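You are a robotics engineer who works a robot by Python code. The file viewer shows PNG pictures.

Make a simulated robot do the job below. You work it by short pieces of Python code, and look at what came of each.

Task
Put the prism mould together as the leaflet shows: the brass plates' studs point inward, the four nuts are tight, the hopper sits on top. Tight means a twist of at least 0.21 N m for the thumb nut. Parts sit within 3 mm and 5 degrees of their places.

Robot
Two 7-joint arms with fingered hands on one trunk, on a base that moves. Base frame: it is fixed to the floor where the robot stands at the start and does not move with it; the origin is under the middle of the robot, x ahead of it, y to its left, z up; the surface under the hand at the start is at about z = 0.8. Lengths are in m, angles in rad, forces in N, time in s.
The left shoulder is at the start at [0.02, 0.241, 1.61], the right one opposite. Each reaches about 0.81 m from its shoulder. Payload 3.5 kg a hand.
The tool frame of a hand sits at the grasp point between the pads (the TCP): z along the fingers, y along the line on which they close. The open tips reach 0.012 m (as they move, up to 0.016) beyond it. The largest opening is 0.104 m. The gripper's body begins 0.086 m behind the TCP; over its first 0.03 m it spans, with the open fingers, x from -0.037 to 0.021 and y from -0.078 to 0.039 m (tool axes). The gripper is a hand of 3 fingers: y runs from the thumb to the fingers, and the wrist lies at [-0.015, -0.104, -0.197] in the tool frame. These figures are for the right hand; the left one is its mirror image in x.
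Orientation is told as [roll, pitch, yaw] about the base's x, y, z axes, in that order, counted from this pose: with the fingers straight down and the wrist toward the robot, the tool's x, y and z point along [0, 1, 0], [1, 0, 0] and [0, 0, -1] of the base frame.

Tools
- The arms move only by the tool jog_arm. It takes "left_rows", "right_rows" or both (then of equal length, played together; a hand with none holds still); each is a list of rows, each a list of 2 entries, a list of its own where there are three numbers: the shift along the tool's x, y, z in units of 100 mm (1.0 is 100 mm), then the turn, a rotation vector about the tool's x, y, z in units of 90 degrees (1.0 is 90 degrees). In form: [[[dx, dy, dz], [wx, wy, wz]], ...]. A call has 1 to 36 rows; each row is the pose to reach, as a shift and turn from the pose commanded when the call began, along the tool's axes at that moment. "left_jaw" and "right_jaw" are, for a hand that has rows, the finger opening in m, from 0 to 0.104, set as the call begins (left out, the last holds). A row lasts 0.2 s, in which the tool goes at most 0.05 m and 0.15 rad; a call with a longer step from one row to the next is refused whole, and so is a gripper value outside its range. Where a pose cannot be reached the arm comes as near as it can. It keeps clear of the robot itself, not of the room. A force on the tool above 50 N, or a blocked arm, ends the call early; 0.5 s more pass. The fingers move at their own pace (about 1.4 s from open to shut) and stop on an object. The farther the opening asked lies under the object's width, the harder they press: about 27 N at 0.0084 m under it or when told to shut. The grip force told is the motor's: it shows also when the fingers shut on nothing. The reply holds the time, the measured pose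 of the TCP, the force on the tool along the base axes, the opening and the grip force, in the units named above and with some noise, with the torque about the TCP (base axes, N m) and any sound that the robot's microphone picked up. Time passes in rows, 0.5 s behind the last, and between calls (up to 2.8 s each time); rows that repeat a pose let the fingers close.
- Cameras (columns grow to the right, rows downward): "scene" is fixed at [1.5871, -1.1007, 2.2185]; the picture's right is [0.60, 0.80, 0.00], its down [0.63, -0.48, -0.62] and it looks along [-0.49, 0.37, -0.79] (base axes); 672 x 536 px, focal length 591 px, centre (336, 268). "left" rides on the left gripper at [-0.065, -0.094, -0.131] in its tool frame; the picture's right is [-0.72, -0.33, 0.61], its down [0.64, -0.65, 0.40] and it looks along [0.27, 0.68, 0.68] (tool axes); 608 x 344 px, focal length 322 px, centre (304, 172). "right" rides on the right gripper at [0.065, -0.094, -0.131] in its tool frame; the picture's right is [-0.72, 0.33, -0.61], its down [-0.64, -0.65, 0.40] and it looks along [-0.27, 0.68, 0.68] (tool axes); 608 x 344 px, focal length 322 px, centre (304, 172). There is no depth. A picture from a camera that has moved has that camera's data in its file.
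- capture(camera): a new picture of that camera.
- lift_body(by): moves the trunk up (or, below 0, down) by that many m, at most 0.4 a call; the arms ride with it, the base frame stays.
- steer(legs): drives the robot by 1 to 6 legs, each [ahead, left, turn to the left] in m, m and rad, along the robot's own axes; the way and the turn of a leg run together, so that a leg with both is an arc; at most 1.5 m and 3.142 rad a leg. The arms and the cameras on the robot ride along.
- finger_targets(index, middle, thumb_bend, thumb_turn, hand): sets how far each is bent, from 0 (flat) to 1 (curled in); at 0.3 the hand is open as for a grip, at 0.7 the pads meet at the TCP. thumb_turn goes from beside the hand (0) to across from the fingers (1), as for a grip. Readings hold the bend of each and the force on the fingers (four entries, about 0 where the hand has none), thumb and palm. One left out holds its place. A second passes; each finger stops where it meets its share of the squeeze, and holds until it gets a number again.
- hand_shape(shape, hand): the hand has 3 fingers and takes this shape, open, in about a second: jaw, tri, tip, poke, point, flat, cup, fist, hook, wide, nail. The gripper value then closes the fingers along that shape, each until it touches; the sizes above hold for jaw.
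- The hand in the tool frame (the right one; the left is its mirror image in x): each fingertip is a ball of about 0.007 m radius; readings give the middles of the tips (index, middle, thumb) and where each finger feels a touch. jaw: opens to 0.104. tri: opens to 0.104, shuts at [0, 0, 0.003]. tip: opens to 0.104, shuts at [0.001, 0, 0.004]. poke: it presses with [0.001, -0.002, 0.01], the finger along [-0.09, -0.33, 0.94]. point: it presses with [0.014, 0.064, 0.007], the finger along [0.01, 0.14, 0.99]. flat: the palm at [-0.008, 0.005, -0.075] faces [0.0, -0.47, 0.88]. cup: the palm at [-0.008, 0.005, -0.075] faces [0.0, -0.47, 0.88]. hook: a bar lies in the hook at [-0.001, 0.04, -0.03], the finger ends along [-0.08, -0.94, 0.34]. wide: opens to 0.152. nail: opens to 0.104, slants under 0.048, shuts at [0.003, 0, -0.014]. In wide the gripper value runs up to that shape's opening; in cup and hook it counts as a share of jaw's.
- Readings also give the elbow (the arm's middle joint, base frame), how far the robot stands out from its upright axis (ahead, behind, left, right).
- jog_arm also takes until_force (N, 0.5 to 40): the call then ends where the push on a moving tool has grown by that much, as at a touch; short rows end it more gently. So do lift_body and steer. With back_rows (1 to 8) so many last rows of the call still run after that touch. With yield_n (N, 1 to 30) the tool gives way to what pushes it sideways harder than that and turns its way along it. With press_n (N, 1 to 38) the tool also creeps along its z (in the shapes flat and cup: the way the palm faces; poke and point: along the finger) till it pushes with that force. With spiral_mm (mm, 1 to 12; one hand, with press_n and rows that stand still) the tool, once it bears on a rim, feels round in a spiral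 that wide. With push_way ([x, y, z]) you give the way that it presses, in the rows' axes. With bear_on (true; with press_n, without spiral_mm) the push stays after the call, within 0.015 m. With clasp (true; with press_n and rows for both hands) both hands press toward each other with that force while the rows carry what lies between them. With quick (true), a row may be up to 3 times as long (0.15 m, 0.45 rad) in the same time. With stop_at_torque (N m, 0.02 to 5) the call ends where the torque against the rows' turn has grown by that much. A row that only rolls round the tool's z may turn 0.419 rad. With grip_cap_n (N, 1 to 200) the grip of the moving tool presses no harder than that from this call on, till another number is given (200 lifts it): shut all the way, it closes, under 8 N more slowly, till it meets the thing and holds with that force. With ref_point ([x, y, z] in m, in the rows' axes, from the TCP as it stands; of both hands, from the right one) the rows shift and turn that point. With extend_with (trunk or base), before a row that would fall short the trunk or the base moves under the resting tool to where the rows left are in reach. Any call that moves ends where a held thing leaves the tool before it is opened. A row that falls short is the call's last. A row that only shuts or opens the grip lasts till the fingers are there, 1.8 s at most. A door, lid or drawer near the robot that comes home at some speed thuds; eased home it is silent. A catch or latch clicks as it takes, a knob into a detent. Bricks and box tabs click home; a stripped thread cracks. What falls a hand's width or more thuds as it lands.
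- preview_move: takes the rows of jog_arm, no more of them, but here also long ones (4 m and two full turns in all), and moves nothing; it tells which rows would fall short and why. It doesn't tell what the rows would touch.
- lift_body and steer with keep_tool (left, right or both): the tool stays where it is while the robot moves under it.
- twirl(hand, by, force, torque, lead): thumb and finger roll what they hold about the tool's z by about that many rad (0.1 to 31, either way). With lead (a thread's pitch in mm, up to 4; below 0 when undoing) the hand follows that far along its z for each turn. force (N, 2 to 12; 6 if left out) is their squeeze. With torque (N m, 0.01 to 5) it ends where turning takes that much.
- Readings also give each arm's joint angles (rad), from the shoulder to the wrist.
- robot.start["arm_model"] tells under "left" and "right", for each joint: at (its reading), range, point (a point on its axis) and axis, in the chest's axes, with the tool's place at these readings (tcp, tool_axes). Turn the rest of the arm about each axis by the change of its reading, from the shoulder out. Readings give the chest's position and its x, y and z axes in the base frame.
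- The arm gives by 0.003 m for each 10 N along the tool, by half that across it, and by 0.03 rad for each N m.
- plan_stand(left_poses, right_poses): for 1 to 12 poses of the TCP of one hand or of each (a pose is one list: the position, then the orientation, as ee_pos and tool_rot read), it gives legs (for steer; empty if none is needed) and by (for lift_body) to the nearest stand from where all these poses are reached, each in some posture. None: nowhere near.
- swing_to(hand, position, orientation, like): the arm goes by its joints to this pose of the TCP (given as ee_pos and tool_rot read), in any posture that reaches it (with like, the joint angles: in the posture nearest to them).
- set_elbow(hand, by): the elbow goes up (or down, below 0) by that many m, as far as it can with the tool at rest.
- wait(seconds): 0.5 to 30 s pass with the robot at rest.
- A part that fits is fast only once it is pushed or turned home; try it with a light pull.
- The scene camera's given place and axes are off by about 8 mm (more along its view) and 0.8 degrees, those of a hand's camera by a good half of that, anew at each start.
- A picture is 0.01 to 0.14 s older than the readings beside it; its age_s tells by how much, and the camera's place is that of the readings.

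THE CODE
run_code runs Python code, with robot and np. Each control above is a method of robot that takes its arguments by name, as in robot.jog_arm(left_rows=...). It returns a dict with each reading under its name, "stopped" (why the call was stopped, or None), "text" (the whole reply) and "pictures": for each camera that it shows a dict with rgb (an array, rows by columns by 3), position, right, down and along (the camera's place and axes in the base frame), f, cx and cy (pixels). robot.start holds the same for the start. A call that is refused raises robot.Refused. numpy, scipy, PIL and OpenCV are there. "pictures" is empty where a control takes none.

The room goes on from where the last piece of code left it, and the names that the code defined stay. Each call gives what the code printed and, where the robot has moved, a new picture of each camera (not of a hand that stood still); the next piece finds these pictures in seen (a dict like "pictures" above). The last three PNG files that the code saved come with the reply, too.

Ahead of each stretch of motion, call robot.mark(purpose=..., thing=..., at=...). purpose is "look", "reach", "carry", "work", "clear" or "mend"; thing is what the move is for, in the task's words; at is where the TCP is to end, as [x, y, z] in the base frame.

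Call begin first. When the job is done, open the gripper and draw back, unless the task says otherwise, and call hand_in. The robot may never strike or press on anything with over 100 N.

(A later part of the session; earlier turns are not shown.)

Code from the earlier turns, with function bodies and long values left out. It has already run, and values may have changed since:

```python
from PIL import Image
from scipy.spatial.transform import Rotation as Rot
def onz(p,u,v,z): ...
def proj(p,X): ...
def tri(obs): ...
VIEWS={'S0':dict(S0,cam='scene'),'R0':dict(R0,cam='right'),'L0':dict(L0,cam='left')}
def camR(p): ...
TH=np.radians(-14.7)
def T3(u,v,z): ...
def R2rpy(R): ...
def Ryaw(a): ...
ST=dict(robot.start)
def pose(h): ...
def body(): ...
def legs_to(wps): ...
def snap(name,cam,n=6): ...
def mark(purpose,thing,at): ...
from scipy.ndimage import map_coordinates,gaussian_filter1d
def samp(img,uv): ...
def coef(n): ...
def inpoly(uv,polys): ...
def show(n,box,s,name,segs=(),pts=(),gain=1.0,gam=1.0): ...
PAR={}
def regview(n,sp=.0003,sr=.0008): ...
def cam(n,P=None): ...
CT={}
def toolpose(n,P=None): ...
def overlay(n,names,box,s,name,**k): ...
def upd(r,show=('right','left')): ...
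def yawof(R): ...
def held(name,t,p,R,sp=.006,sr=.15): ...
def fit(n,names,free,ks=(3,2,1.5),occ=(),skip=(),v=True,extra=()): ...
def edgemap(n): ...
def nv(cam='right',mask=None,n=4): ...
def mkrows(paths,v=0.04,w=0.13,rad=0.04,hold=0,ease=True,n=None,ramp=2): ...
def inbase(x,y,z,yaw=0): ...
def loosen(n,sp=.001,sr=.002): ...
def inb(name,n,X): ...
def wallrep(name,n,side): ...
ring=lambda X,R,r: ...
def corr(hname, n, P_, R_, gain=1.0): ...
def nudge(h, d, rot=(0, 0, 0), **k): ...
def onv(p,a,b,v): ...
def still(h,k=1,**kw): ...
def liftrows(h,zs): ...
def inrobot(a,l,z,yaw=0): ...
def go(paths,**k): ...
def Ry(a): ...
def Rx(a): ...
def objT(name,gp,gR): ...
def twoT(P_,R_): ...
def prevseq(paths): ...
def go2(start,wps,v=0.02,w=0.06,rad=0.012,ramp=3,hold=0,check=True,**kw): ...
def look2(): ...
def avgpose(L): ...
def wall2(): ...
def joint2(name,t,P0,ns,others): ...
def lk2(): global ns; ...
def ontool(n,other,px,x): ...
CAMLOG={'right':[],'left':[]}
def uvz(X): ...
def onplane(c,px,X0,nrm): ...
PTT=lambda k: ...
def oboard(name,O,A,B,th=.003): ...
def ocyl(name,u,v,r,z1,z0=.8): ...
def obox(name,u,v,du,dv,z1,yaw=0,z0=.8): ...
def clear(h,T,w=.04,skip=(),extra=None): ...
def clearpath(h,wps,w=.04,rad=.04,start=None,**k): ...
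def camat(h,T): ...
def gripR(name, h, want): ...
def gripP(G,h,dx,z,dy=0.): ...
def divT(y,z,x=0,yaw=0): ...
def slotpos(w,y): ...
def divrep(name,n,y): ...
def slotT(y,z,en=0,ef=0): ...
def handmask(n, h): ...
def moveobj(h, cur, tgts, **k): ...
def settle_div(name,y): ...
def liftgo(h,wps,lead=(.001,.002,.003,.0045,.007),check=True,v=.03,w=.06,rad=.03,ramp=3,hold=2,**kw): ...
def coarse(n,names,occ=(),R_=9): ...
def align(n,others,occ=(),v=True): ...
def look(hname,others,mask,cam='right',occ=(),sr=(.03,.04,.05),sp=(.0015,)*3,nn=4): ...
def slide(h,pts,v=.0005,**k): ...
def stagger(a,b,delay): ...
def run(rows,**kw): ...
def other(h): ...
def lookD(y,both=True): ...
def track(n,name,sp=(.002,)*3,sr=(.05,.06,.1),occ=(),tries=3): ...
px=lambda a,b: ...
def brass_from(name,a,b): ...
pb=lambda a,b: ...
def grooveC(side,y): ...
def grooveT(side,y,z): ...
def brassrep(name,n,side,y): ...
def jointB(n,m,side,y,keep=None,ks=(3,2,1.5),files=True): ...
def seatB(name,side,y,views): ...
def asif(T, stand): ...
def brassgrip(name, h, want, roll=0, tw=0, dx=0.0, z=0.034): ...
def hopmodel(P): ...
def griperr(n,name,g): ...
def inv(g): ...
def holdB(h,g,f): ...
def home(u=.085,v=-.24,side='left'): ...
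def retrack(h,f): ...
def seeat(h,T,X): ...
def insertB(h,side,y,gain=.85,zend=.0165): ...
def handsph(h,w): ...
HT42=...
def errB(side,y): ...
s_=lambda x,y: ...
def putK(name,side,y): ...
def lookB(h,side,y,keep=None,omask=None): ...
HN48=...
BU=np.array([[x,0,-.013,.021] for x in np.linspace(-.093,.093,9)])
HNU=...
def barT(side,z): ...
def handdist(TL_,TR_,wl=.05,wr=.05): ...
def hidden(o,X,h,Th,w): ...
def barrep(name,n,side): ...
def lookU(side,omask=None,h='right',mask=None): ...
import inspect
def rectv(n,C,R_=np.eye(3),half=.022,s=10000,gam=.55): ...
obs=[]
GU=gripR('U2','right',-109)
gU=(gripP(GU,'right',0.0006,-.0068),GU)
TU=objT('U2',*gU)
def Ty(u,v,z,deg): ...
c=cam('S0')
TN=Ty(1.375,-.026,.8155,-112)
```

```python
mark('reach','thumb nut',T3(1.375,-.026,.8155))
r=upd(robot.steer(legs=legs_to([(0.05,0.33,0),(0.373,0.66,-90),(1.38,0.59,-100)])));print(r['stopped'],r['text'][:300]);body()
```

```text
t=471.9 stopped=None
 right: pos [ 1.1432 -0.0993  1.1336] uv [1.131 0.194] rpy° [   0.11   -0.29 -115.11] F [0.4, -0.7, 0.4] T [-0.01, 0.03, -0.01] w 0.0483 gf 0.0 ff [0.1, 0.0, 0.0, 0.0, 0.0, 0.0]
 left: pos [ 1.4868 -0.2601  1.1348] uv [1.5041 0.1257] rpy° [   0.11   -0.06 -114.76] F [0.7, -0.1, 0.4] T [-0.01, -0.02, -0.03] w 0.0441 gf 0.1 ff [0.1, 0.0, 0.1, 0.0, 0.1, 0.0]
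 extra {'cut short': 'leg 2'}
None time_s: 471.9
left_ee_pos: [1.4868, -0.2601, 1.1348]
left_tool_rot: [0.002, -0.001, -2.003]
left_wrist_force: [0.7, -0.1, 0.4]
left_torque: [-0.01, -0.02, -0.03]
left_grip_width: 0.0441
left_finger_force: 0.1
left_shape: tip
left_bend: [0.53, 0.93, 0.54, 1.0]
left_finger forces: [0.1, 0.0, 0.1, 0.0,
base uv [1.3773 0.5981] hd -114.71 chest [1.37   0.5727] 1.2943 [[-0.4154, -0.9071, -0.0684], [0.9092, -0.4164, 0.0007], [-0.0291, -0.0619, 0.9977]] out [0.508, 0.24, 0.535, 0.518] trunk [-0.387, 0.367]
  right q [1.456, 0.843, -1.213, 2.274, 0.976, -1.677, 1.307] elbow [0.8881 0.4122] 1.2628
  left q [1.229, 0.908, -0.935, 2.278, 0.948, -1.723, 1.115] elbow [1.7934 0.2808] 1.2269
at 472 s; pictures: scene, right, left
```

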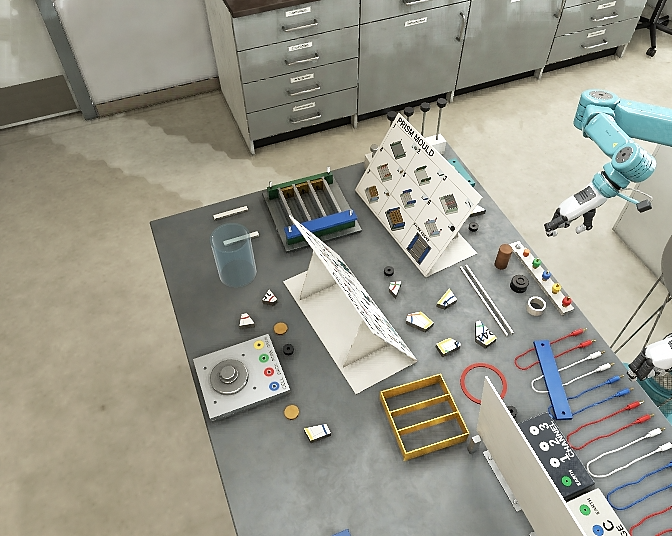

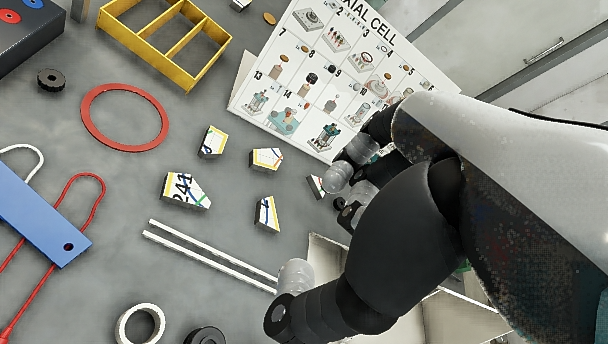

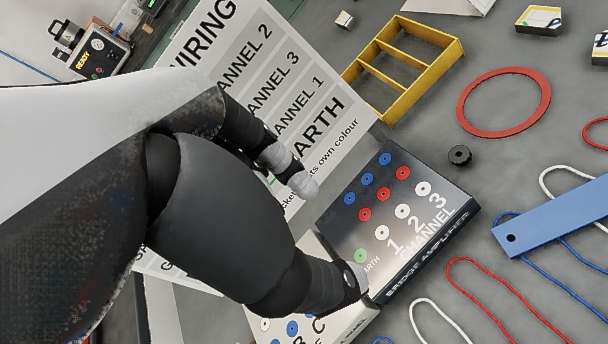

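```python
from scipy.optimize import least_squares
NUT=dict(H=.018,h=.012,R=.0146,rh=.0045,rc=.0088)
def nutcirc(P_,A,r,z,ang):
    a=A/np.linalg.norm(A);e1=np.cross([0.3,1,0.1],a);e1/=np.linalg.norm(e1);e2=np.cross(a,e1)
    rad=np.cos(ang)[:,None]*e1+np.sin(ang)[:,None]*e2
    return P_+a*z+r*rad,rad,a
def nutmeas(n,P_,A,k=2.5,parts=('rim','top','bot','far'),ming=5):
    # P_ is the middle of the nut's top face, A its axis (up); edge points in picture n
    c=cam(n);o=c['position'];out=[];img=coef(n);Hh,W=VIEWS[n]['rgb'].shape[:2]
    for part in parts:
        r,z={'rim':(NUT['rh'],0),'top':(NUT['R'],0),'far':(NUT['R'],0),'bot':(NUT['R'],-NUT['h'])}[part]
        ang=np.linspace(0,2*np.pi,36 if part=='rim' else 72,endpoint=False);X,rad,a=nutcirc(P_,A,r,z,ang)
        w=o-X;w/=np.linalg.norm(w,axis=1)[:,None];f=(w*rad).sum(1)
        m={'rim':np.ones(len(ang),bool),'top':f>.12,'bot':f>.05,'far':f<.02}[part]
        uv=proj(c,X);t=proj(c,X+np.cross(a,rad)*1e-4)-uv;t/=np.linalg.norm(t,axis=1)[:,None];nn=np.stack([-t[:,1],t[:,0]],1)
        nn*=np.sign((nn*(proj(c,X+rad*1e-4)-uv)).sum(1))[:,None]
        m&=(uv[:,0]>5)&(uv[:,0]<W-5)&(uv[:,1]>5)&(uv[:,1]<Hh-5)
        if m.any():m[m]&=~inpoly(uv[m],VIEWS[n].get('mask',[]))
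        s=np.arange(-k-1,k+1.01,.125)
        for i in np.where(m)[0]:
            I=samp(img,uv[i]+s[:,None]*nn[i]).mean(1);g=gaussian_filter1d(I,4,order=1,mode='nearest')*8
            g={'rim':g,'top':-g,'bot':g,'far':np.abs(g)}[part];gg=g*np.exp(-.5*(s/(1.3*k))**2);gg[np.abs(s)>k]=0;j=gg.argmax()
            if g[j]>ming and abs(s[j])<k-.1:out.append((part,ang[i],*(uv[i]+s[j]*nn[i]),*nn[i]))
    return out
def nutres(n,M,P_,A,N=None):
    N=N or NUT;c=cam(n);res=[]
    for part in('rim','top','bot','far'):
        q=np.array([m[1:] for m in M if m[0]==part])
        if not len(q):continue
        r,z={'rim':(N['rh'],0),'top':(N['R'],0),'far':(N['R'],0),'bot':(N['R'],-N['h'])}[part]
        X=nutcirc(P_,A,r,z,q[:,0])[0];res.append(((proj(c,X)-q[:,1:3])*q[:,3:5]).sum(1)/(.4 if part=='rim' else .9))
    return np.concatenate(res) if res else np.zeros(0)
def nutfit(ns,P_,A=(0,0,1),sp=(.005,.005,.0005),st=1e-4,ks=(4,2.5,2,1.5),parts=('rim','top','bot','far'),dims=(),v=True):
    P0=np.array(P_,float);A0=np.array(A,float);e1=np.cross(A0,[0,1.,0]);e1/=np.linalg.norm(e1);e2=np.cross(A0,e1);x=np.zeros(5+len(dims));sg=np.array([*sp,st,st]+[.001]*len(dims))
    un=lambda x:(P0+x[:3],A0+x[3]*e1+x[4]*e2,{**NUT,**{d:NUT[d]+x[5+i] for i,d in enumerate(dims)}})
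    for k in ks:
        M={n:nutmeas(n,*un(x)[:2],k=k,parts=parts) for n in ns}
        s=least_squares(lambda y:np.concatenate([nutres(n,M[n],*un(y*sg)) for n in ns]+[y]),x/sg,loss='soft_l1',f_scale=1.5);x=s.x*sg
    P1,A1,N=un(x);A1/=np.linalg.norm(A1);sd=np.sqrt(np.diag(np.linalg.inv(s.jac.T@s.jac)))*sg
    if v:print('nut',[(n,{p:sum(m[0]==p for m in M[n]) for p in parts},round(float(np.median(np.abs(nutres(n,M[n],P1,A1,N)))),2)) for n in ns],'sd mm',(sd[:3]*1000).round(2),{d:round(N[d]*1000,2) for d in dims})
    global NM;NM=M
    return P1,A1
def nutshow(n,P_,A,name=None,half=45,s=7):
    c=cam(n);segs=[];ang=np.linspace(0,2*np.pi,49)
    for r,z in[(NUT['rh'],0),(NUT['R'],0),(NUT['R'],-NUT['h'])]:
        uv=proj(c,nutcirc(P_,np.array(A,float),r,z,ang)[0]);segs+=[(uv[i],uv[i+1]) for i in range(0,48,2)]
    u=proj(c,P_);return show(n,(u[0]-half,u[1]-half*.8,u[0]+half,u[1]+half),s,name,segs,[m[2:4] for m in NM.get(n,[])],gam=.55)
P3,A3=nutfit(['R159','R161','R163'],onz(*obs[1],.818),sp=(.005,.005,.0003),dims=('R','rh','h'));print(uvz(P3))
a=nv('right',HN48);b=nv('left',HT42)
X,e=tri([(cam(a),53,77),(cam(b),460,153)]);print(uvz(X),e)
P4,A4=nutfit([a,b],X,sp=(.005,.005,.005));print(uvz(P4))
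W=Image.new('RGB',(1890,570));W.paste(nutshow(a,P4,A4),(0,0));W.paste(nutshow(b,P4,A4),(630,0))
nutfit(['R161'],P3,v=False);W.paste(nutshow('R161',P3,A3),(1260,0));W.save('n.png')
```

```text
nut [('R159', {'rim': 29, 'top': 22, 'bot': 15, 'far': 36}, 0.93), ('R161', {'rim': 36, 'top': 21, 'bot': 19, 'far': 39}, 0.6), ('R163', {'rim': 24, 'top': 14, 'bot': 11, 'far': 33}, 1.03)] sd mm [0.04 0.17 0.32] {'R': np.float64(14.57), 'rh': np.float64(4.49), 'h': np.float64(12.03)}
[ 0.9951 -0.4842  0.8182]
[ 1.3711 -0.0185  0.8276] [array([-0.0015,  0.0013]), array([-0.0013, -0.0014])]
nut [('R208', {'rim': 36, 'top': 31, 'bot': 33, 'far': 37}, 0.44), ('L209', {'rim': 36, 'top': 29, 'bot': 32, 'far': 38}, 0.56)] sd mm [0.08 0.19 0.29] {}
[ 1.3725 -0.0203  0.8236]
at 472 s; pictures: n.png
```

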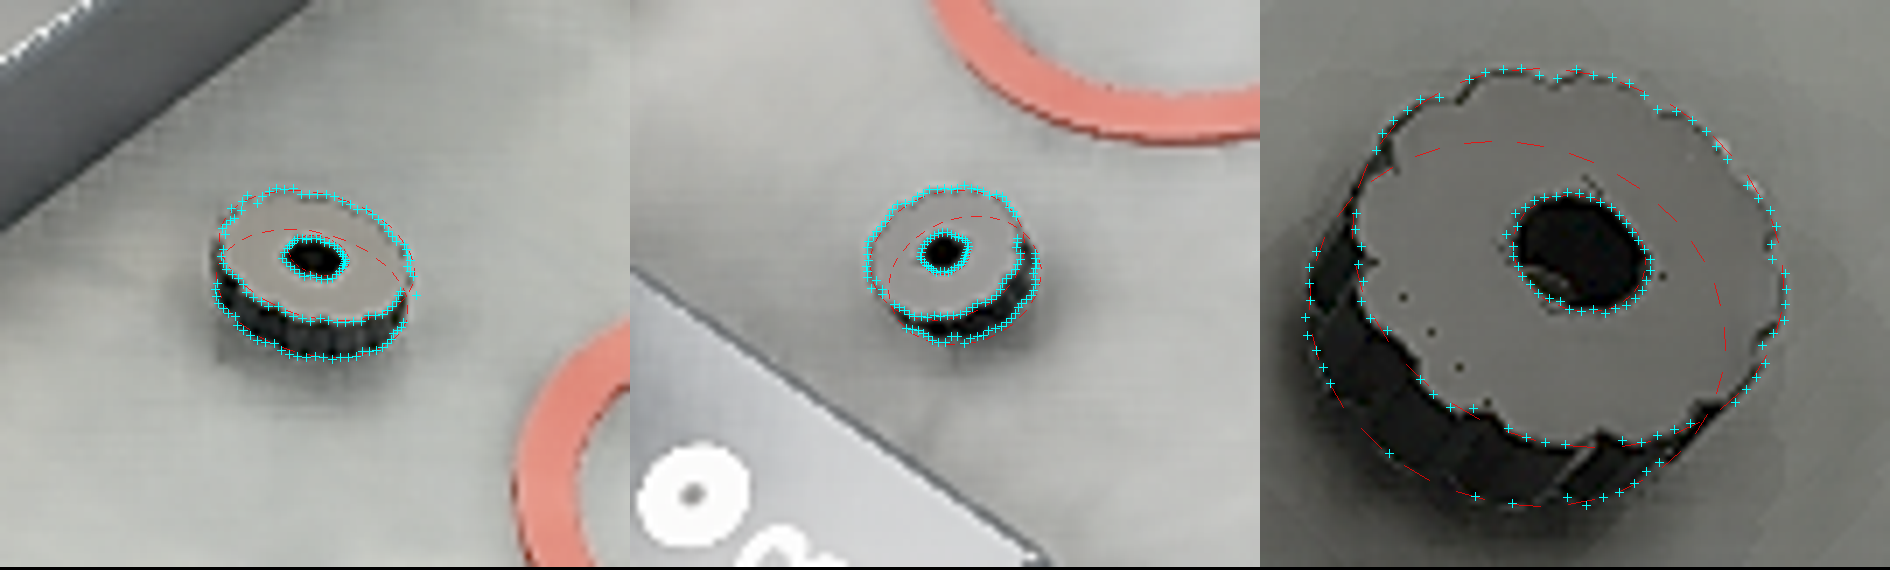

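```python
Pa,_=nutfit([a],onz(cam(a),53,77,.818),sp=(.005,.005,.0001));Pb,_=nutfit([b],onz(cam(b),460,153,.818),sp=(.005,.005,.0001));print(uvz(Pa),uvz(Pb))
P4=(Pa+Pb)/2
RN=Ryaw(TH+np.radians(-104));TN=(np.array([P4[0],P4[1],.8155]),RN)
w=[(TN[0]+[0,0,.12]+T3(.012,.02,0)-T3(0,0,0),RN),(TN[0]+[0,0,.032],RN)]
print(clearpath('left',w,.044))
mark('reach','thumb nut',TN[0])
r=go({'left':w},rad=.06)
b=nv('left',HT42);uv=proj(cam(b),P4);print(uv)
P4,A4=nutfit([b],P4,sp=(.005,.005,.0001));print(uvz(P4));nutshow(b,P4,A4,'n.png',half=55)
```

```text
nut [('R208', {'rim': 36, 'top': 31, 'bot': 33, 'far': 37}, 0.28)] sd mm [0.1  0.14 0.1 ] {}
nut [('L209', {'rim': 36, 'top': 29, 'bot': 32, 'far': 38}, 0.27)] sd mm [0.12 0.12 0.1 ] {}
[ 1.3745 -0.023   0.818 ] [ 1.3711 -0.0243  0.818 ]
[(0.0295, 'darkbox', 10), (0.0823, 'board3', 4), (0.0907, 'hopper', 2), (0.1037, 'boardpost', 2)]
t=474.6 stopped=None
 left: pos [ 1.3249 -0.3724  0.8469] uv [ 1.376 -0.024] rpy° [   0.11    0.   -118.43] F [0.5, 0.6, 0.2] T [0.03, 0.01, -0.01] w 0.0441 gf 0.2 ff [0.0, 0.0, 0.1, 0.0, 0.0, 0.0]
 extra {"left joints allow a turn about the tool's z of": [0.524, -0.873]}
[354.0705 237.6786]
nut [('L210', {'rim': 36, 'top': 18, 'bot': 26, 'far': 34}, 0.57)] sd mm [0.05 0.09 0.1 ] {}
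[ 1.3728 -0.0247  0.818 ]
at 475 s; pictures: scene, left, n.png
```

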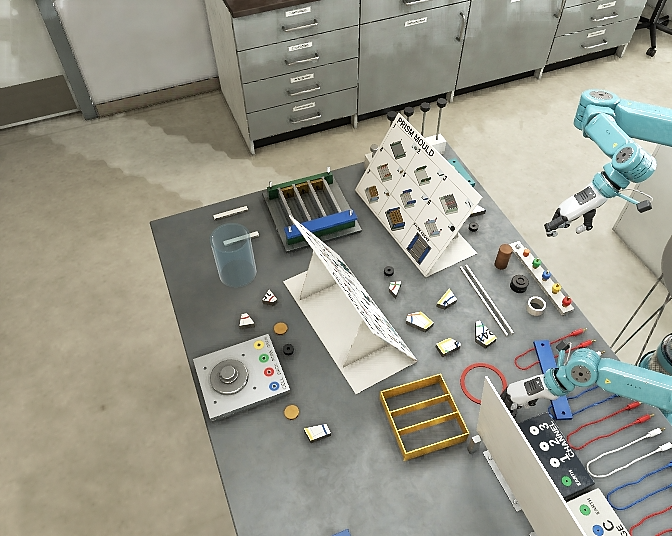

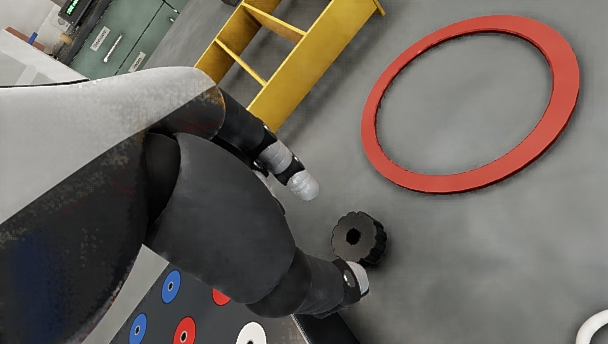

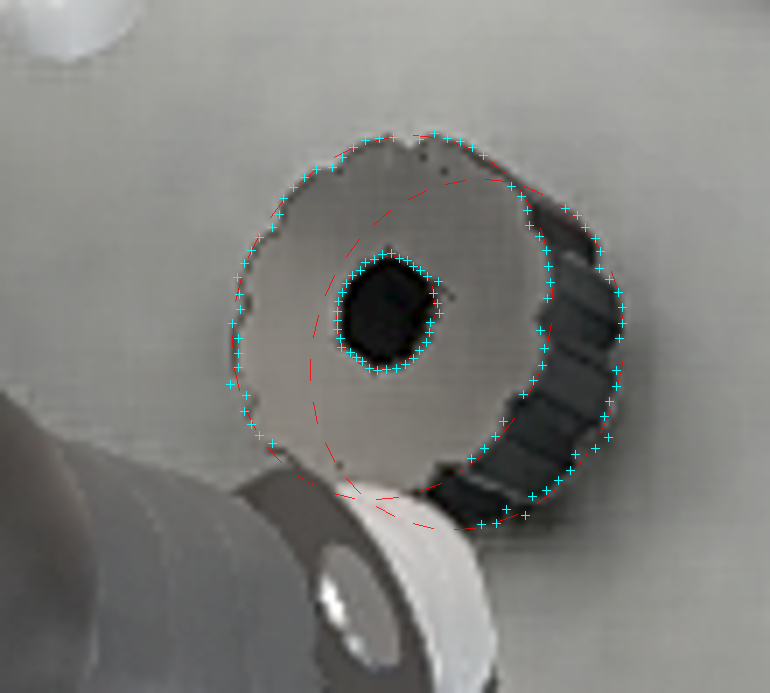

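```python
print([k for k in ST if k.startswith('left')])
def tipsT(h):
    p,R=pose(h);k=[k for k in ST if k.startswith(h) and 'tip' in k][0];return (np.array(ST[k])-p)@R
print(tipsT('left').round(4))
def nutgrip(h,n,P_,R_=None,dx=.0008,zt=.0025):
    # tool pose that puts the pinch on the middle of the head, counted from picture n
    tp,tR=toolpose(n);p0,R0=pose(h);D=R0@tR.T;Pn=p0+D@(P_-tp)
    R1=R_ if R_ is not None else Ryaw(np.arctan2(R0[1,1],R0[0,1]))
    return Pn-[0,0,zt]-R1@np.array([dx*(1 if h=='right' else -1),0,0]),R1
TN=nutgrip('left',b,P4);print(uvz(TN[0]),clear('left',TN,.044))
r=go({'left':[(TN[0]+[0,0,.016],TN[1]),TN]},v=.012,rad=.008,until_force=4)
b=nv('left',HT42);P4b,A4=nutfit([b],P4,sp=(.003,.003,.0001));tp,tR=toolpose(b);print('nut top in tool mm',(tR.T@(P4b-tp)*1000).round(2));nutshow(b,P4b,A4,'n.png',half=65)
```

```text
['left_ee_pos', 'left_tool_rot', 'left_wrist_force', 'left_torque', 'left_grip_width', 'left_finger_force', 'left_shape', 'left_bend', 'left_finger forces', 'left_fingertips', 'left_joint angles', 'left_elbow', "left joints allow a turn about the tool's z of", 'left hand out of reach, approached as far as the arm can', 'left_mean force', 'left_touch']
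[[-1.3583  0.2777  0.8407]
 [-1.3338  0.3025  0.8909]
 [-1.3297  0.3296  0.8414]]
[ 1.3744 -0.0253  0.8162] [(0.0218, 'darkbox', 11), (0.0776, 'board3', 7), (0.083, 'hopper', 4)]
t=476.3 stopped=None
 left: pos [ 1.3225 -0.3728  0.8173] uv [ 1.3738 -0.025 ] rpy° [   0.11    0.   -118.43] F [0.1, 0.4, 0.2] T [0.02, 0.0, 0.0] w 0.0441 gf 0.0 ff [0.0, 0.0, 0.1, 0.1, 0.1, 0.0]
 extra {"left joints allow a turn about the tool's z of": [0.349, -0.698]}
nut [('L211', {'rim': 36, 'top': 21, 'bot': 16, 'far': 18}, 0.56)] sd mm [0.05 0.11 0.12] {}
nut top in tool mm [-0.23 -1.68 -3.33]
at 476 s; pictures: scene, left, n.png
```

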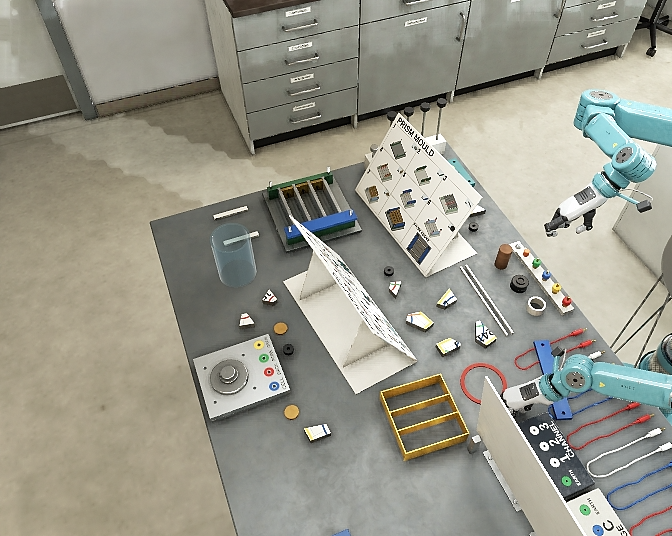

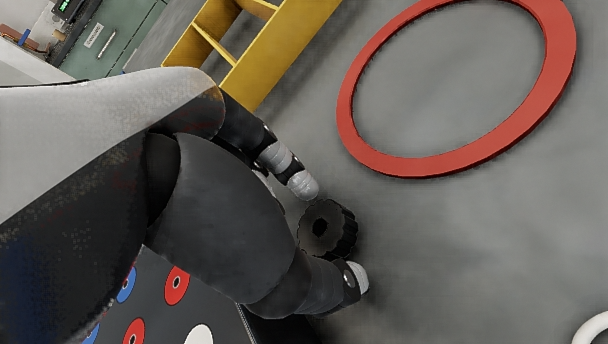

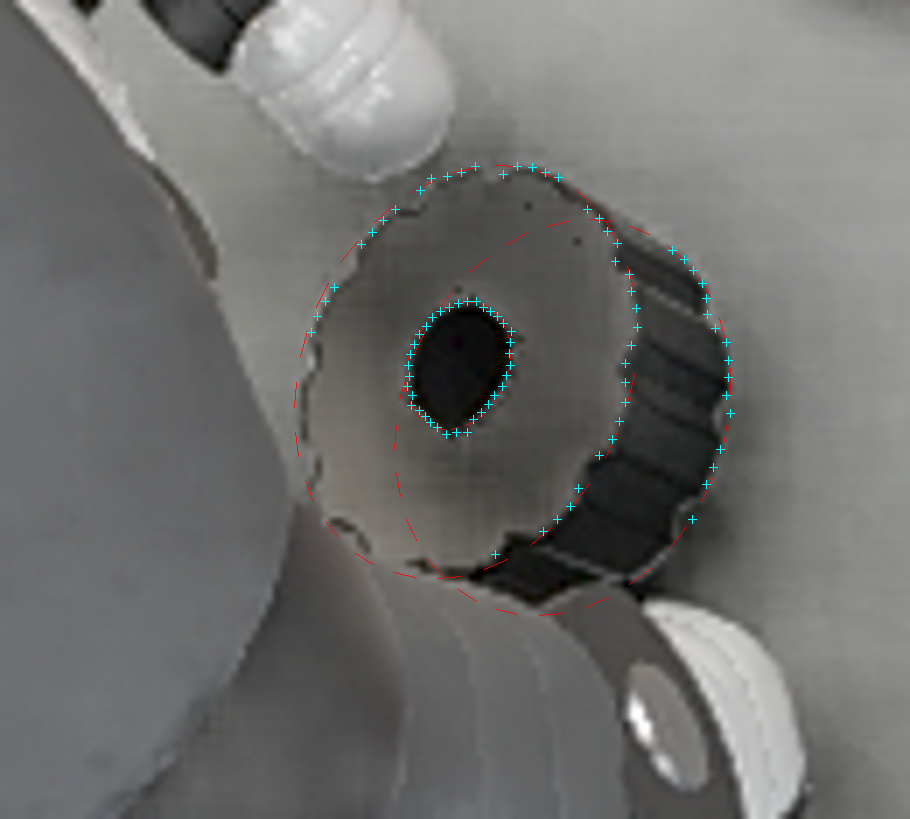

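```python
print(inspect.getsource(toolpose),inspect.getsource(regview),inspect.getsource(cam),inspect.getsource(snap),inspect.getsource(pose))
print(PAR['d.zt'],ST['left_fingertips'],toolpose(b)[0],pose('left')[0])
Pz,Az=nutfit([b],P4b,sp=(.005,.005,.005));print('free depth',(tR.T@(Pz-tp)*1000).round(2))
```

```text
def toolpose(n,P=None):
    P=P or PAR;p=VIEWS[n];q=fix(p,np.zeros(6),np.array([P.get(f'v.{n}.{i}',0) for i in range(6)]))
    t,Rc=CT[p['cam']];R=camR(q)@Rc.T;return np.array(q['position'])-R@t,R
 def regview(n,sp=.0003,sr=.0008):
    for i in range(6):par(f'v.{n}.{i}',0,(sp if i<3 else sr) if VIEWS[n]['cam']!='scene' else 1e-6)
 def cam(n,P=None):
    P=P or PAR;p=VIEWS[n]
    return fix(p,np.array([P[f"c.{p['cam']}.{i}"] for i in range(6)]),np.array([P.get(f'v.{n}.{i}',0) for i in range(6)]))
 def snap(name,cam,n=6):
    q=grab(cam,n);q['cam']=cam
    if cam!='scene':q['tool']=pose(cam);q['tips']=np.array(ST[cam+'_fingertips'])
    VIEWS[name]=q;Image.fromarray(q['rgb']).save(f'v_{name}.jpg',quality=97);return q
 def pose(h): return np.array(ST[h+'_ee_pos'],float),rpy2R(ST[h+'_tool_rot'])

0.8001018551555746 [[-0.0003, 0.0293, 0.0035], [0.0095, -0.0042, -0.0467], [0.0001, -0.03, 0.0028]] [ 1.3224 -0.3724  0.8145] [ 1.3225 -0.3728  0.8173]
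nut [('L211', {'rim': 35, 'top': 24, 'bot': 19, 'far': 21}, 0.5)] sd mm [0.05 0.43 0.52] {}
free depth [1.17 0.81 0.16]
at 476 s; pictures: none, as the robot has not moved
```

```python
for i in range(3):
    r=robot.capture(camera='left');p=r['pictures']['left'];t,Rc=CT['left'];R=camR(p)@Rc.T
    print(r.get('left_ee_pos'),np.array(p['position'])-R@t,p.get('age_s'))
print(r['text'][:600]);print(CAMLOG['left'][-3:],CT['left'])
```

```text
None [ 1.3224 -0.3724  0.8145] 0.13
None [ 1.3224 -0.3724  0.8145] 0.13
None [ 1.3224 -0.3724  0.8145] 0.13
taken
[(array([-0.0648, -0.0936, -0.1306]), array([[-0.7202,  0.6405,  0.2668],
       [-0.3277, -0.653 ,  0.6828],
       [ 0.6116,  0.4043,  0.6801]])), (array([-0.0639, -0.094 , -0.1295]), array([[-0.7206,  0.6396,  0.2678],
       [-0.3253, -0.6529,  0.684 ],
       [ 0.6123,  0.4057,  0.6785]])), (array([-0.0644, -0.0945, -0.1311]), array([[-0.7207,  0.6387,  0.2695],
       [-0.326 , -0.6554,  0.6814],
       [ 0.6118,  0.4032,  0.6805]]))] (array([-0.0646, -0.0941, -0.1312]), array([[-0.7191,  0.6408,  0.2687],
       [-0.3262, -0.6528,  0.6838],
       [ 0.6136,  0.4041,  0.6784]]))
at 476 s; pictures: none, as the robot has not moved
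```

```python
print(uvz(P4),uvz(P4b))
Pz,Az=nutfit(['L210','L211'],P4b,sp=(.005,.005,.005),dims=('R','rh','h'));print(uvz(Pz),'in tool',(tR.T@(Pz-tp)*1000).round(2))
Pz,Az=nutfit(['L210','L211'],P4b,sp=(.005,.005,.005),parts=('rim',),dims=('rh',));print(uvz(Pz),'in tool',(tR.T@(Pz-tp)*1000).round(2))
Pz,Az=nutfit(['L209','L210','L211'],P4b,sp=(.005,.005,.005),dims=('R','rh','h'));print(uvz(Pz),'in tool',(tR.T@(Pz-tp)*1000).round(2))
```

```text
[ 1.3728 -0.0247  0.818 ] [ 1.3738 -0.023   0.8179]
nut [('L210', {'rim': 36, 'top': 18, 'bot': 17, 'far': 29}, 0.75), ('L211', {'rim': 31, 'top': 21, 'bot': 16, 'far': 27}, 0.69)] sd mm [0.06 0.42 0.55] {'R': np.float64(14.7), 'rh': np.float64(4.59), 'h': np.float64(12.28)}
[ 1.3749 -0.0294  0.8103] in tool [2.33 4.3  4.29]
nut [('L210', {'rim': 36}, 1.31), ('L211', {'rim': 31}, 1.25)] sd mm [0.08 0.51 0.67] {'rh': np.float64(4.59)}
[ 1.3748 -0.0292  0.8105] in tool [2.22 4.15 4.02]
nut [('L209', {'rim': 36, 'top': 29, 'bot': 32, 'far': 38}, 0.34), ('L210', {'rim': 35, 'top': 10, 'bot': 17, 'far': 34}, 0.65), ('L211', {'rim': 13, 'top': 15, 'bot': 13, 'far': 18}, 0.86)] sd mm [0.05 0.19 0.27] {'R': np.float64(14.44), 'rh': np.float64(4.47), 'h': np.float64(12.04)}
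[ 1.3721 -0.0225  0.8207] in tool [-1.95 -1.77 -6.17]
at 476 s; pictures: none, as the robot has not moved
```

```python
_nv0=nv
def sync(n):
    # the pose at rest, from the picture's own data
    h=VIEWS[n]['cam'];p,R=toolpose(n);ST[h+'_ee_pos']=list(p);ST[h+'_tool_rot']=list(R2rpy(R))
r=still('left',3,left_jaw=0,grip_cap_n=9);print(ST['left_fingertips'],ST.get('left_touch'))
b=nv('left',[]);tp,tR=toolpose(b)
Pz,Az=nutfit([b],tp+tR@np.array([0,0,-.002]),sp=(.003,.003,.003),parts=('rim',));print('in tool',(tR.T@(Pz-tp)*1000).round(2));nutshow(b,Pz,Az,'n.png',half=65)
```

```text
t=478.5 stopped=None
 left: pos [ 1.3222 -0.3728  0.8176] uv [ 1.3735 -0.0251] rpy° [   0.11    0.   -118.43] F [1.3, -0.9, -0.4] T [-0.01, -0.03, -0.01] w 0.0258 gf 9.1 ff [7.0, 0.0, 0.0, 0.1, 6.9, 0.0]
 extra {'left_mean force': [0.03, 0.03, 0.01], 'left_touch': [[0.0004, 0.0147, 0.0025], None, [0.0001, -0.0123, 0.0031]], 'right_mean force': [0.02, 0.07, 0.09], "left joints allow a turn about the tool's z of": [0.349, -0.698]}
[[-0.0015, 0.0195, 0.0036], [0.0087, -0.0029, -0.057], [-0.0007, -0.0179, 0.0026]] [[0.0004, 0.0147, 0.0025], None, [0.0001, -0.0123, 0.0031]]
nut [('L212', {'rim': 35}, 0.56)] sd mm [0.07 1.   1.14] {}
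in tool [ 1.97  3.66 -0.2 ]
at 478 s; pictures: scene, left, n.png
```

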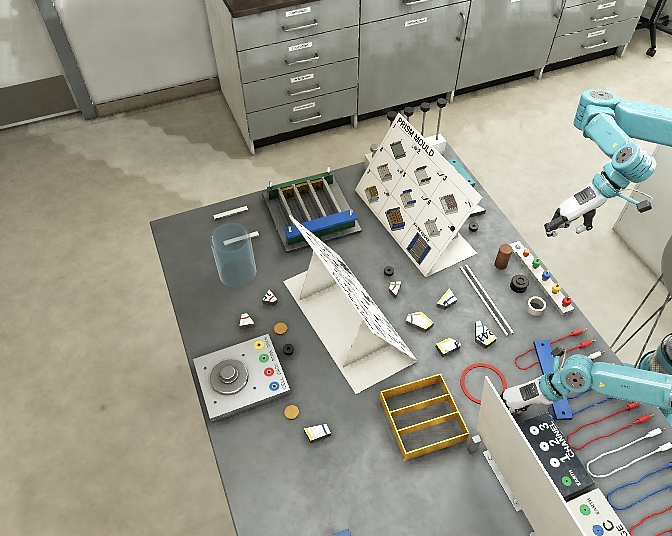

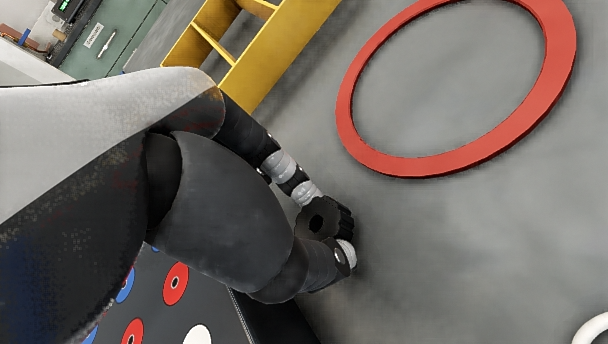

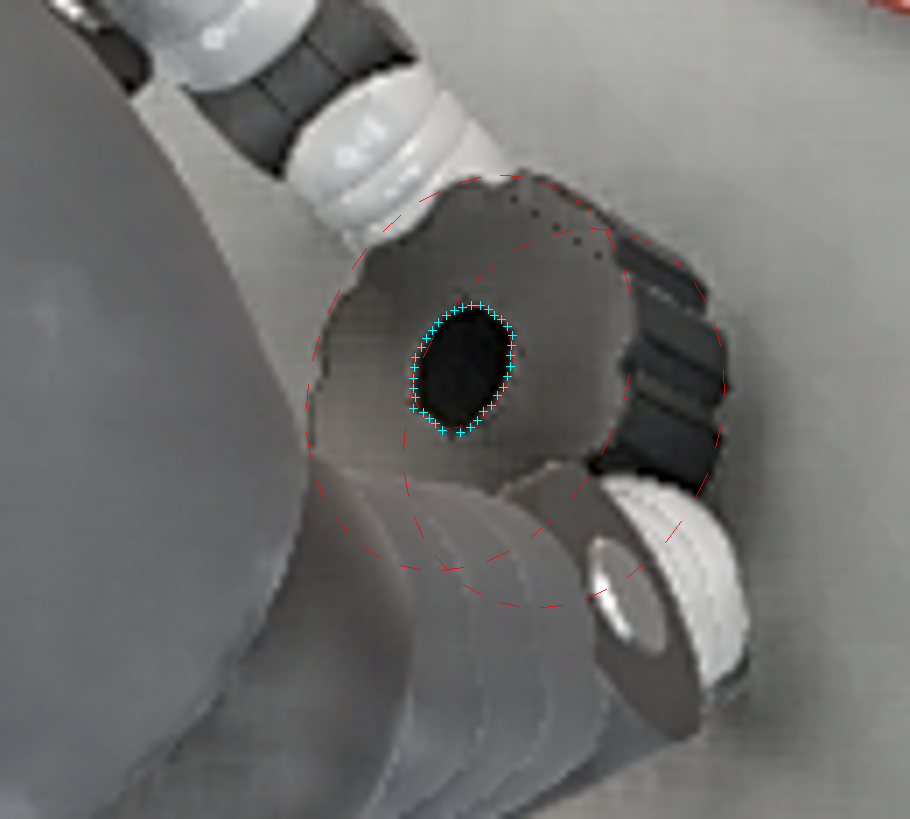

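```python
print(toolpose(b)[0],pose('left')[0])
p=seen['left'];t,Rc=CT['left'];R=camR(p)@Rc.T;print('seen',np.array(p['position'])-R@t)
p=r['pictures'].get('left')
if p is not None:R=camR(p)@Rc.T;print('reply',np.array(p['position'])-R@t)
for n in ['L209','L210','L211','L212','L207','L205','R206','R208']:print(n,((toolpose(n,{})[0] if False else np.array(VIEWS[n]['position'])-camR(VIEWS[n])@CT[VIEWS[n]['cam']][1].T@CT[VIEWS[n]['cam']][0])-VIEWS[n]['tool'][0]).round(4))
```

```text
[ 1.3222 -0.3723  0.8148] [ 1.3222 -0.3728  0.8176]
seen [ 1.3222 -0.3723  0.8148]
L209 [-0.0009  0.0009 -0.0001]
L210 [-0.0007  0.0006 -0.0007]
L211 [-0.0001  0.0004 -0.0028]
L212 [-0.      0.0005 -0.0028]
L207 [-0.001   0.0028 -0.0002]
L205 [-0.001   0.0027 -0.0002]
R206 [ 0.0002  0.0011 -0.0008]
R208 [ 0.0006  0.0004 -0.0006]
at 478 s; pictures: none, as the robot has not moved
```

```python
def rowposes(h,rows):
    p0,R0=pose(h);return [(p0+R0@np.array(r[0])*.1,R0@Rot.from_rotvec(np.array(r[1])*np.pi/2).as_matrix()) for r in rows]
def checkrows(rows,wl=.03,wr=.048):
    L=rowposes('left',rows['left_rows']);R_=rowposes('right',rows['right_rows'])
    print(len(L),'rows; hands apart',round(min(handdist(a,b,wl,wr) for a,b in zip(L,R_)),3),'left',min(clear('left',T,wl)[0] for T in L),'right',min(clear('right',T,wr)[0] for T in R_))
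# the bar, from the right camera's view at the stand
fit('R208',['U2'],['o.U2.']);TU=objT('U2',*gU);print(uvz(TU[0]))
pL,RL=pose('left');DL=inrobot(.44,.21,1.135)
A_=mkrows({'left':[(pL+[0,0,.13],RL),DL]},rad=.07)
B_=mkrows({'right':[(TU[0]+[0,0,.15],TU[1]),(TU[0]+[0,0,.03],TU[1])]},rad=.07)
rows=stagger(A_,B_,3);checkrows(rows)
mark('reach','blue bar',TU[0])
r=run(rows)
a=nv('right',HN48);fit(a,['U2'],['o.U2.']);T=griperr(a,'U2',gU);overlay(a,['U2'],(0,0,608,344),2,'o.png')
```

```text
R208:U2 n11 med0.68 out1
[1.3313 0.1311 0.7933]
15 rows; hands apart 0.059 left (0.0274, 'darkbox', 11) right (0.097, 'darkbox', 4)
t=482.0 stopped=None
 left: pos [ 1.4923 -0.2581  1.1325] uv [1.5089 0.129 ] rpy° [  -0.11    0.06 -114.99] F [0.4, 0.2, 0.0] T [0.0, -0.01, 0.0] w 0.026 gf 9.2 ff [7.1, 0.0, 0.0, 0.0, 7.2, 0.0]
 right: pos [ 1.3196 -0.2115  0.8241] uv [1.3301 0.1303] rpy° [  -0.06    0.17 -123.42] F [0.4, -0.5, 0.1] T [0.0, -0.02, 0.02] w 0.0483 gf 0.0 ff [0.0, 0.0, 0.0, 0.0, 0.0, 0.1]
 extra {'left_touch': [[-0.0009, 0.0156, 0.0031], None, [-0.0001, -0.0121, 0.0032]], "left joints allow a turn about the tool's z of": [3.84, -1.92], "right joints allow a turn about the tool's z of": [0.698, -1.222]}
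R213:U2 n11 med0.45 out0
U2 to go in tool mm [ 1.09  0.94 29.93] [-0.06 -0.1   0.29]
at 482 s; pictures: scene, right, left, o.png
```

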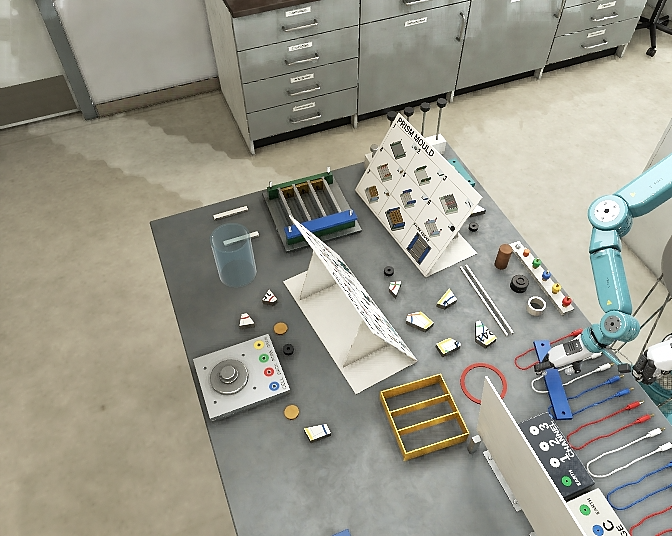

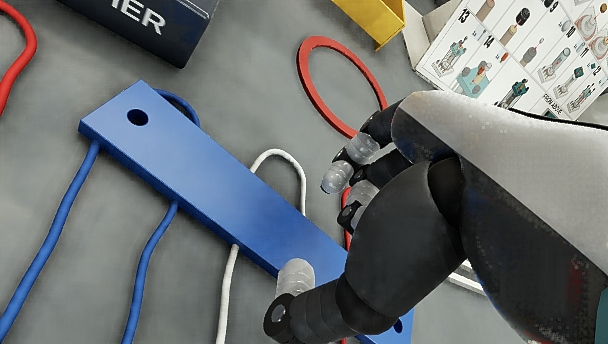

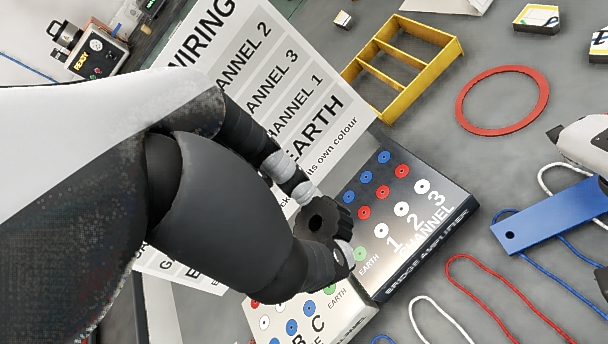

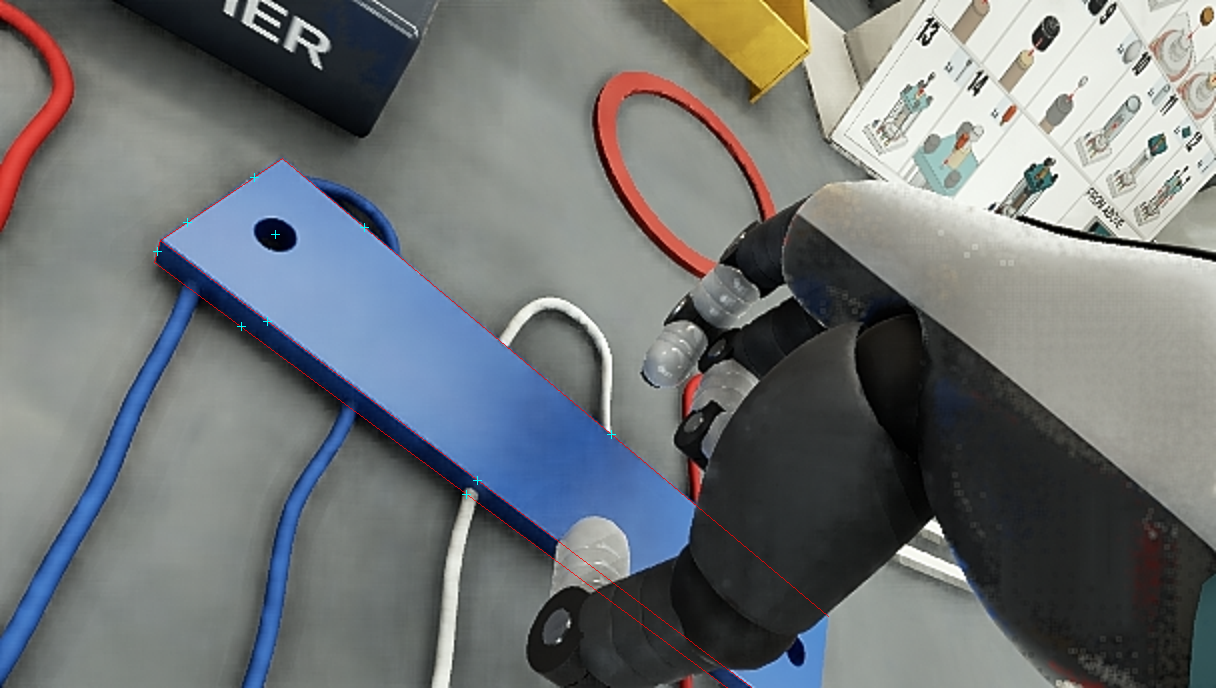

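```python
r=go({'right':[(T[0]+[0,0,.014],T[1]),(T[0]+[0,0,.004],T[1])]},v=.012,rad=.006)
p0,R0=pose('right')
r=go({'right':[(p0-[0,0,.007],R0)]},v=.0015,ramp=1,until_force=2.5,check=False)
r=still('right',4,right_jaw=0,grip_cap_n=14,press_n=3)
held('hU','blue',*inv(gU),sp=.002,sr=.05)
a=nv('right',HNU);track(a,'hU',(.002,)*3,(.02,.03,.05),tries=2);overlay(a,['hU'],(0,0,608,344),2,'o.png')
```

```text
t=483.3 stopped=None
 right: pos [ 1.3217 -0.2116  0.7987] uv [1.3321 0.1307] rpy° [  -0.06    0.17 -123.93] F [-0.2, -0.3, -1.1] T [0.03, -0.01, -0.02] w 0.0483 gf 0.1 ff [0.0, 0.1, 0.1, 0.0, 0.0, 0.0]
 extra {'left_touch': [[0.0, 0.0152, 0.0027], None, [0.0009, -0.0116, 0.0034]], "right joints allow a turn about the tool's z of": [0.698, -1.222]}
t=485.1 stopped=stopped in row 6 (right hand): the force on the tool changed by as much as was asked; the commanded pose now lies on the row's line, as far along as the tool got
 right: pos [ 1.3217 -0.2114  0.7935] uv [1.3321 0.1309] rpy° [  -0.06    0.17 -123.93] F [0.7, 0.9, 1.0] T [0.01, -0.01, 0.01] w 0.0481 gf 0.0 ff [0.0, 0.0, 0.1, 0.0, 1.1, 0.1]
 extra {'left_touch': [[-0.0008, 0.016, 0.0034], None, [0.0008, -0.013, 0.003]], 'right_touch': [None, None, [-0.0019, -0.0268, -0.0062]], "right joints allow a turn about the tool's z of": [0.524, -1.222], 'stopped in row 6 (right hand)': "the force on the tool changed by as much as was asked; the commanded pose now lies on the row's line, as far along as the tool got"}
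t=487.4 stopped=None
 right: pos [ 1.3202 -0.2133  0.7935] uv [1.3311 0.1287] rpy° [  -0.06    0.06 -123.93] F [-0.9, 0.4, 3.0] T [0.02, -0.02, 0.02] w 0.0351 gf 14.0 ff [14.1, 0.0, 0.0, 0.0, 12.2, 0.1]
 extra {'left_mean force': [0.26, 0.07, -0.17], 'left_touch': [[0.0001, 0.0142, 0.0045], None, [-0.0007, -0.012, 0.0026]], 'right_mean force': [-1.26, -0.63, 3.73], 'right_touch': [[-0.0002, 0.02, -0.011], None, [-0.0009, -0.0197, -0.0107]], "right joints allow a turn about the tool's z of": [0.524, -1.222]}
R214 score 0.024 n15 good 15 med 0.14 hU in tool mm [-0.31  0.26 -6.82] rot° about tool axes [-0.35 -0.23 -0.18]
at 487 s; pictures: scene, right, o.png
```

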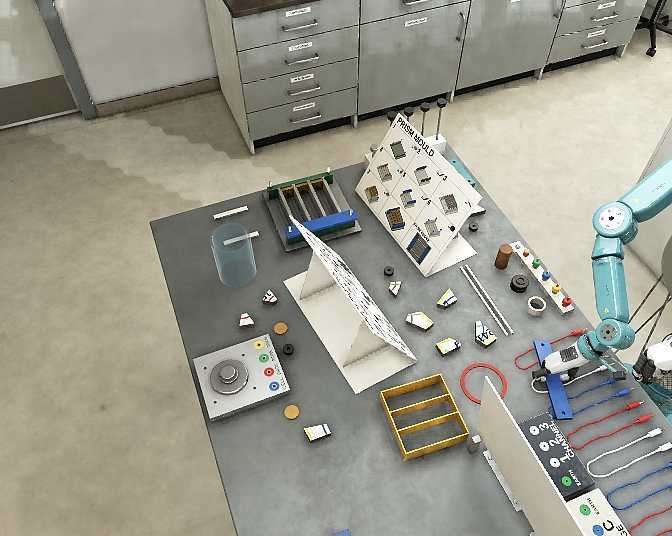

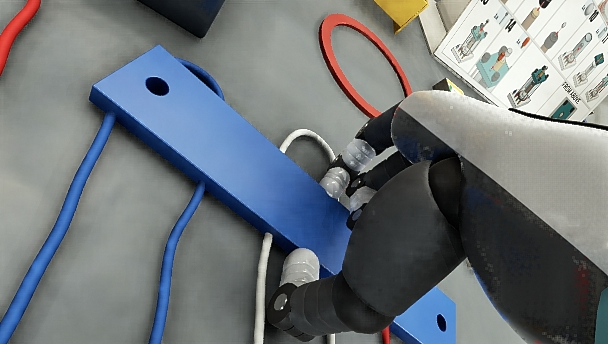

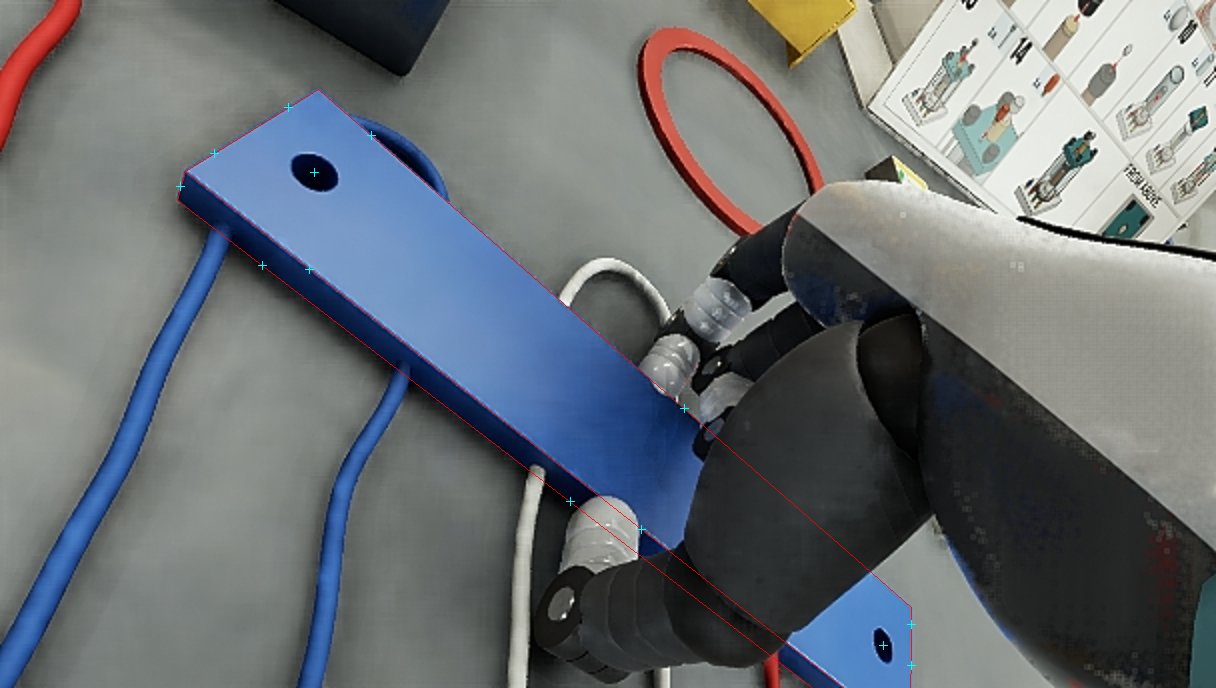

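```python
mark('carry','blue bar',inbase(-PAR['d.Ps']/2,0,.035)[0])
p0,R0=pose('right');DR=inrobot(.44,-.17,1.135)
print(clearpath('right',[(p0+[0,0,.12],R0),DR],.04,extra=BU)[:3])
r=go({'right':[(p0+[0,0,.012],R0),(p0+[0,0,.12],R0),DR]},v=.032,rad=.06,ramp=4)
a=nv('right',HNU);track(a,'hU',(.001,)*3,(.02,.05,.03),tries=1)
```

```text
[(0.036, 'darkbox', 28), (0.0624, 'rods', 20), (0.0829, 'ring', 20)]
t=491.2 stopped=None
 right: pos [ 1.1471 -0.1007  1.1336] uv [1.1351 0.1937] rpy° [  -0.23    0.   -114.71] F [0.4, 0.7, -2.8] T [0.0, -0.03, -0.01] w 0.0343 gf 13.8 ff [12.0, 0.0, 0.0, 0.0, 11.9, 0.0]
 extra {'left_touch': [[-0.0003, 0.0149, 0.0043], None, [-0.0006, -0.0116, 0.0032]], 'right_touch': [[-0.0001, 0.0195, -0.011], None, [-0.0008, -0.0196, -0.0104]], "right joints allow a turn about the tool's z of": [2.269, -4.014]}
R215 score 0.024 n15 good 15 med 0.35 hU in tool mm [-0.08 -0.   -5.93] rot° about tool axes [-0.12 -1.51  0.52]
at 491 s; pictures: scene, right
```

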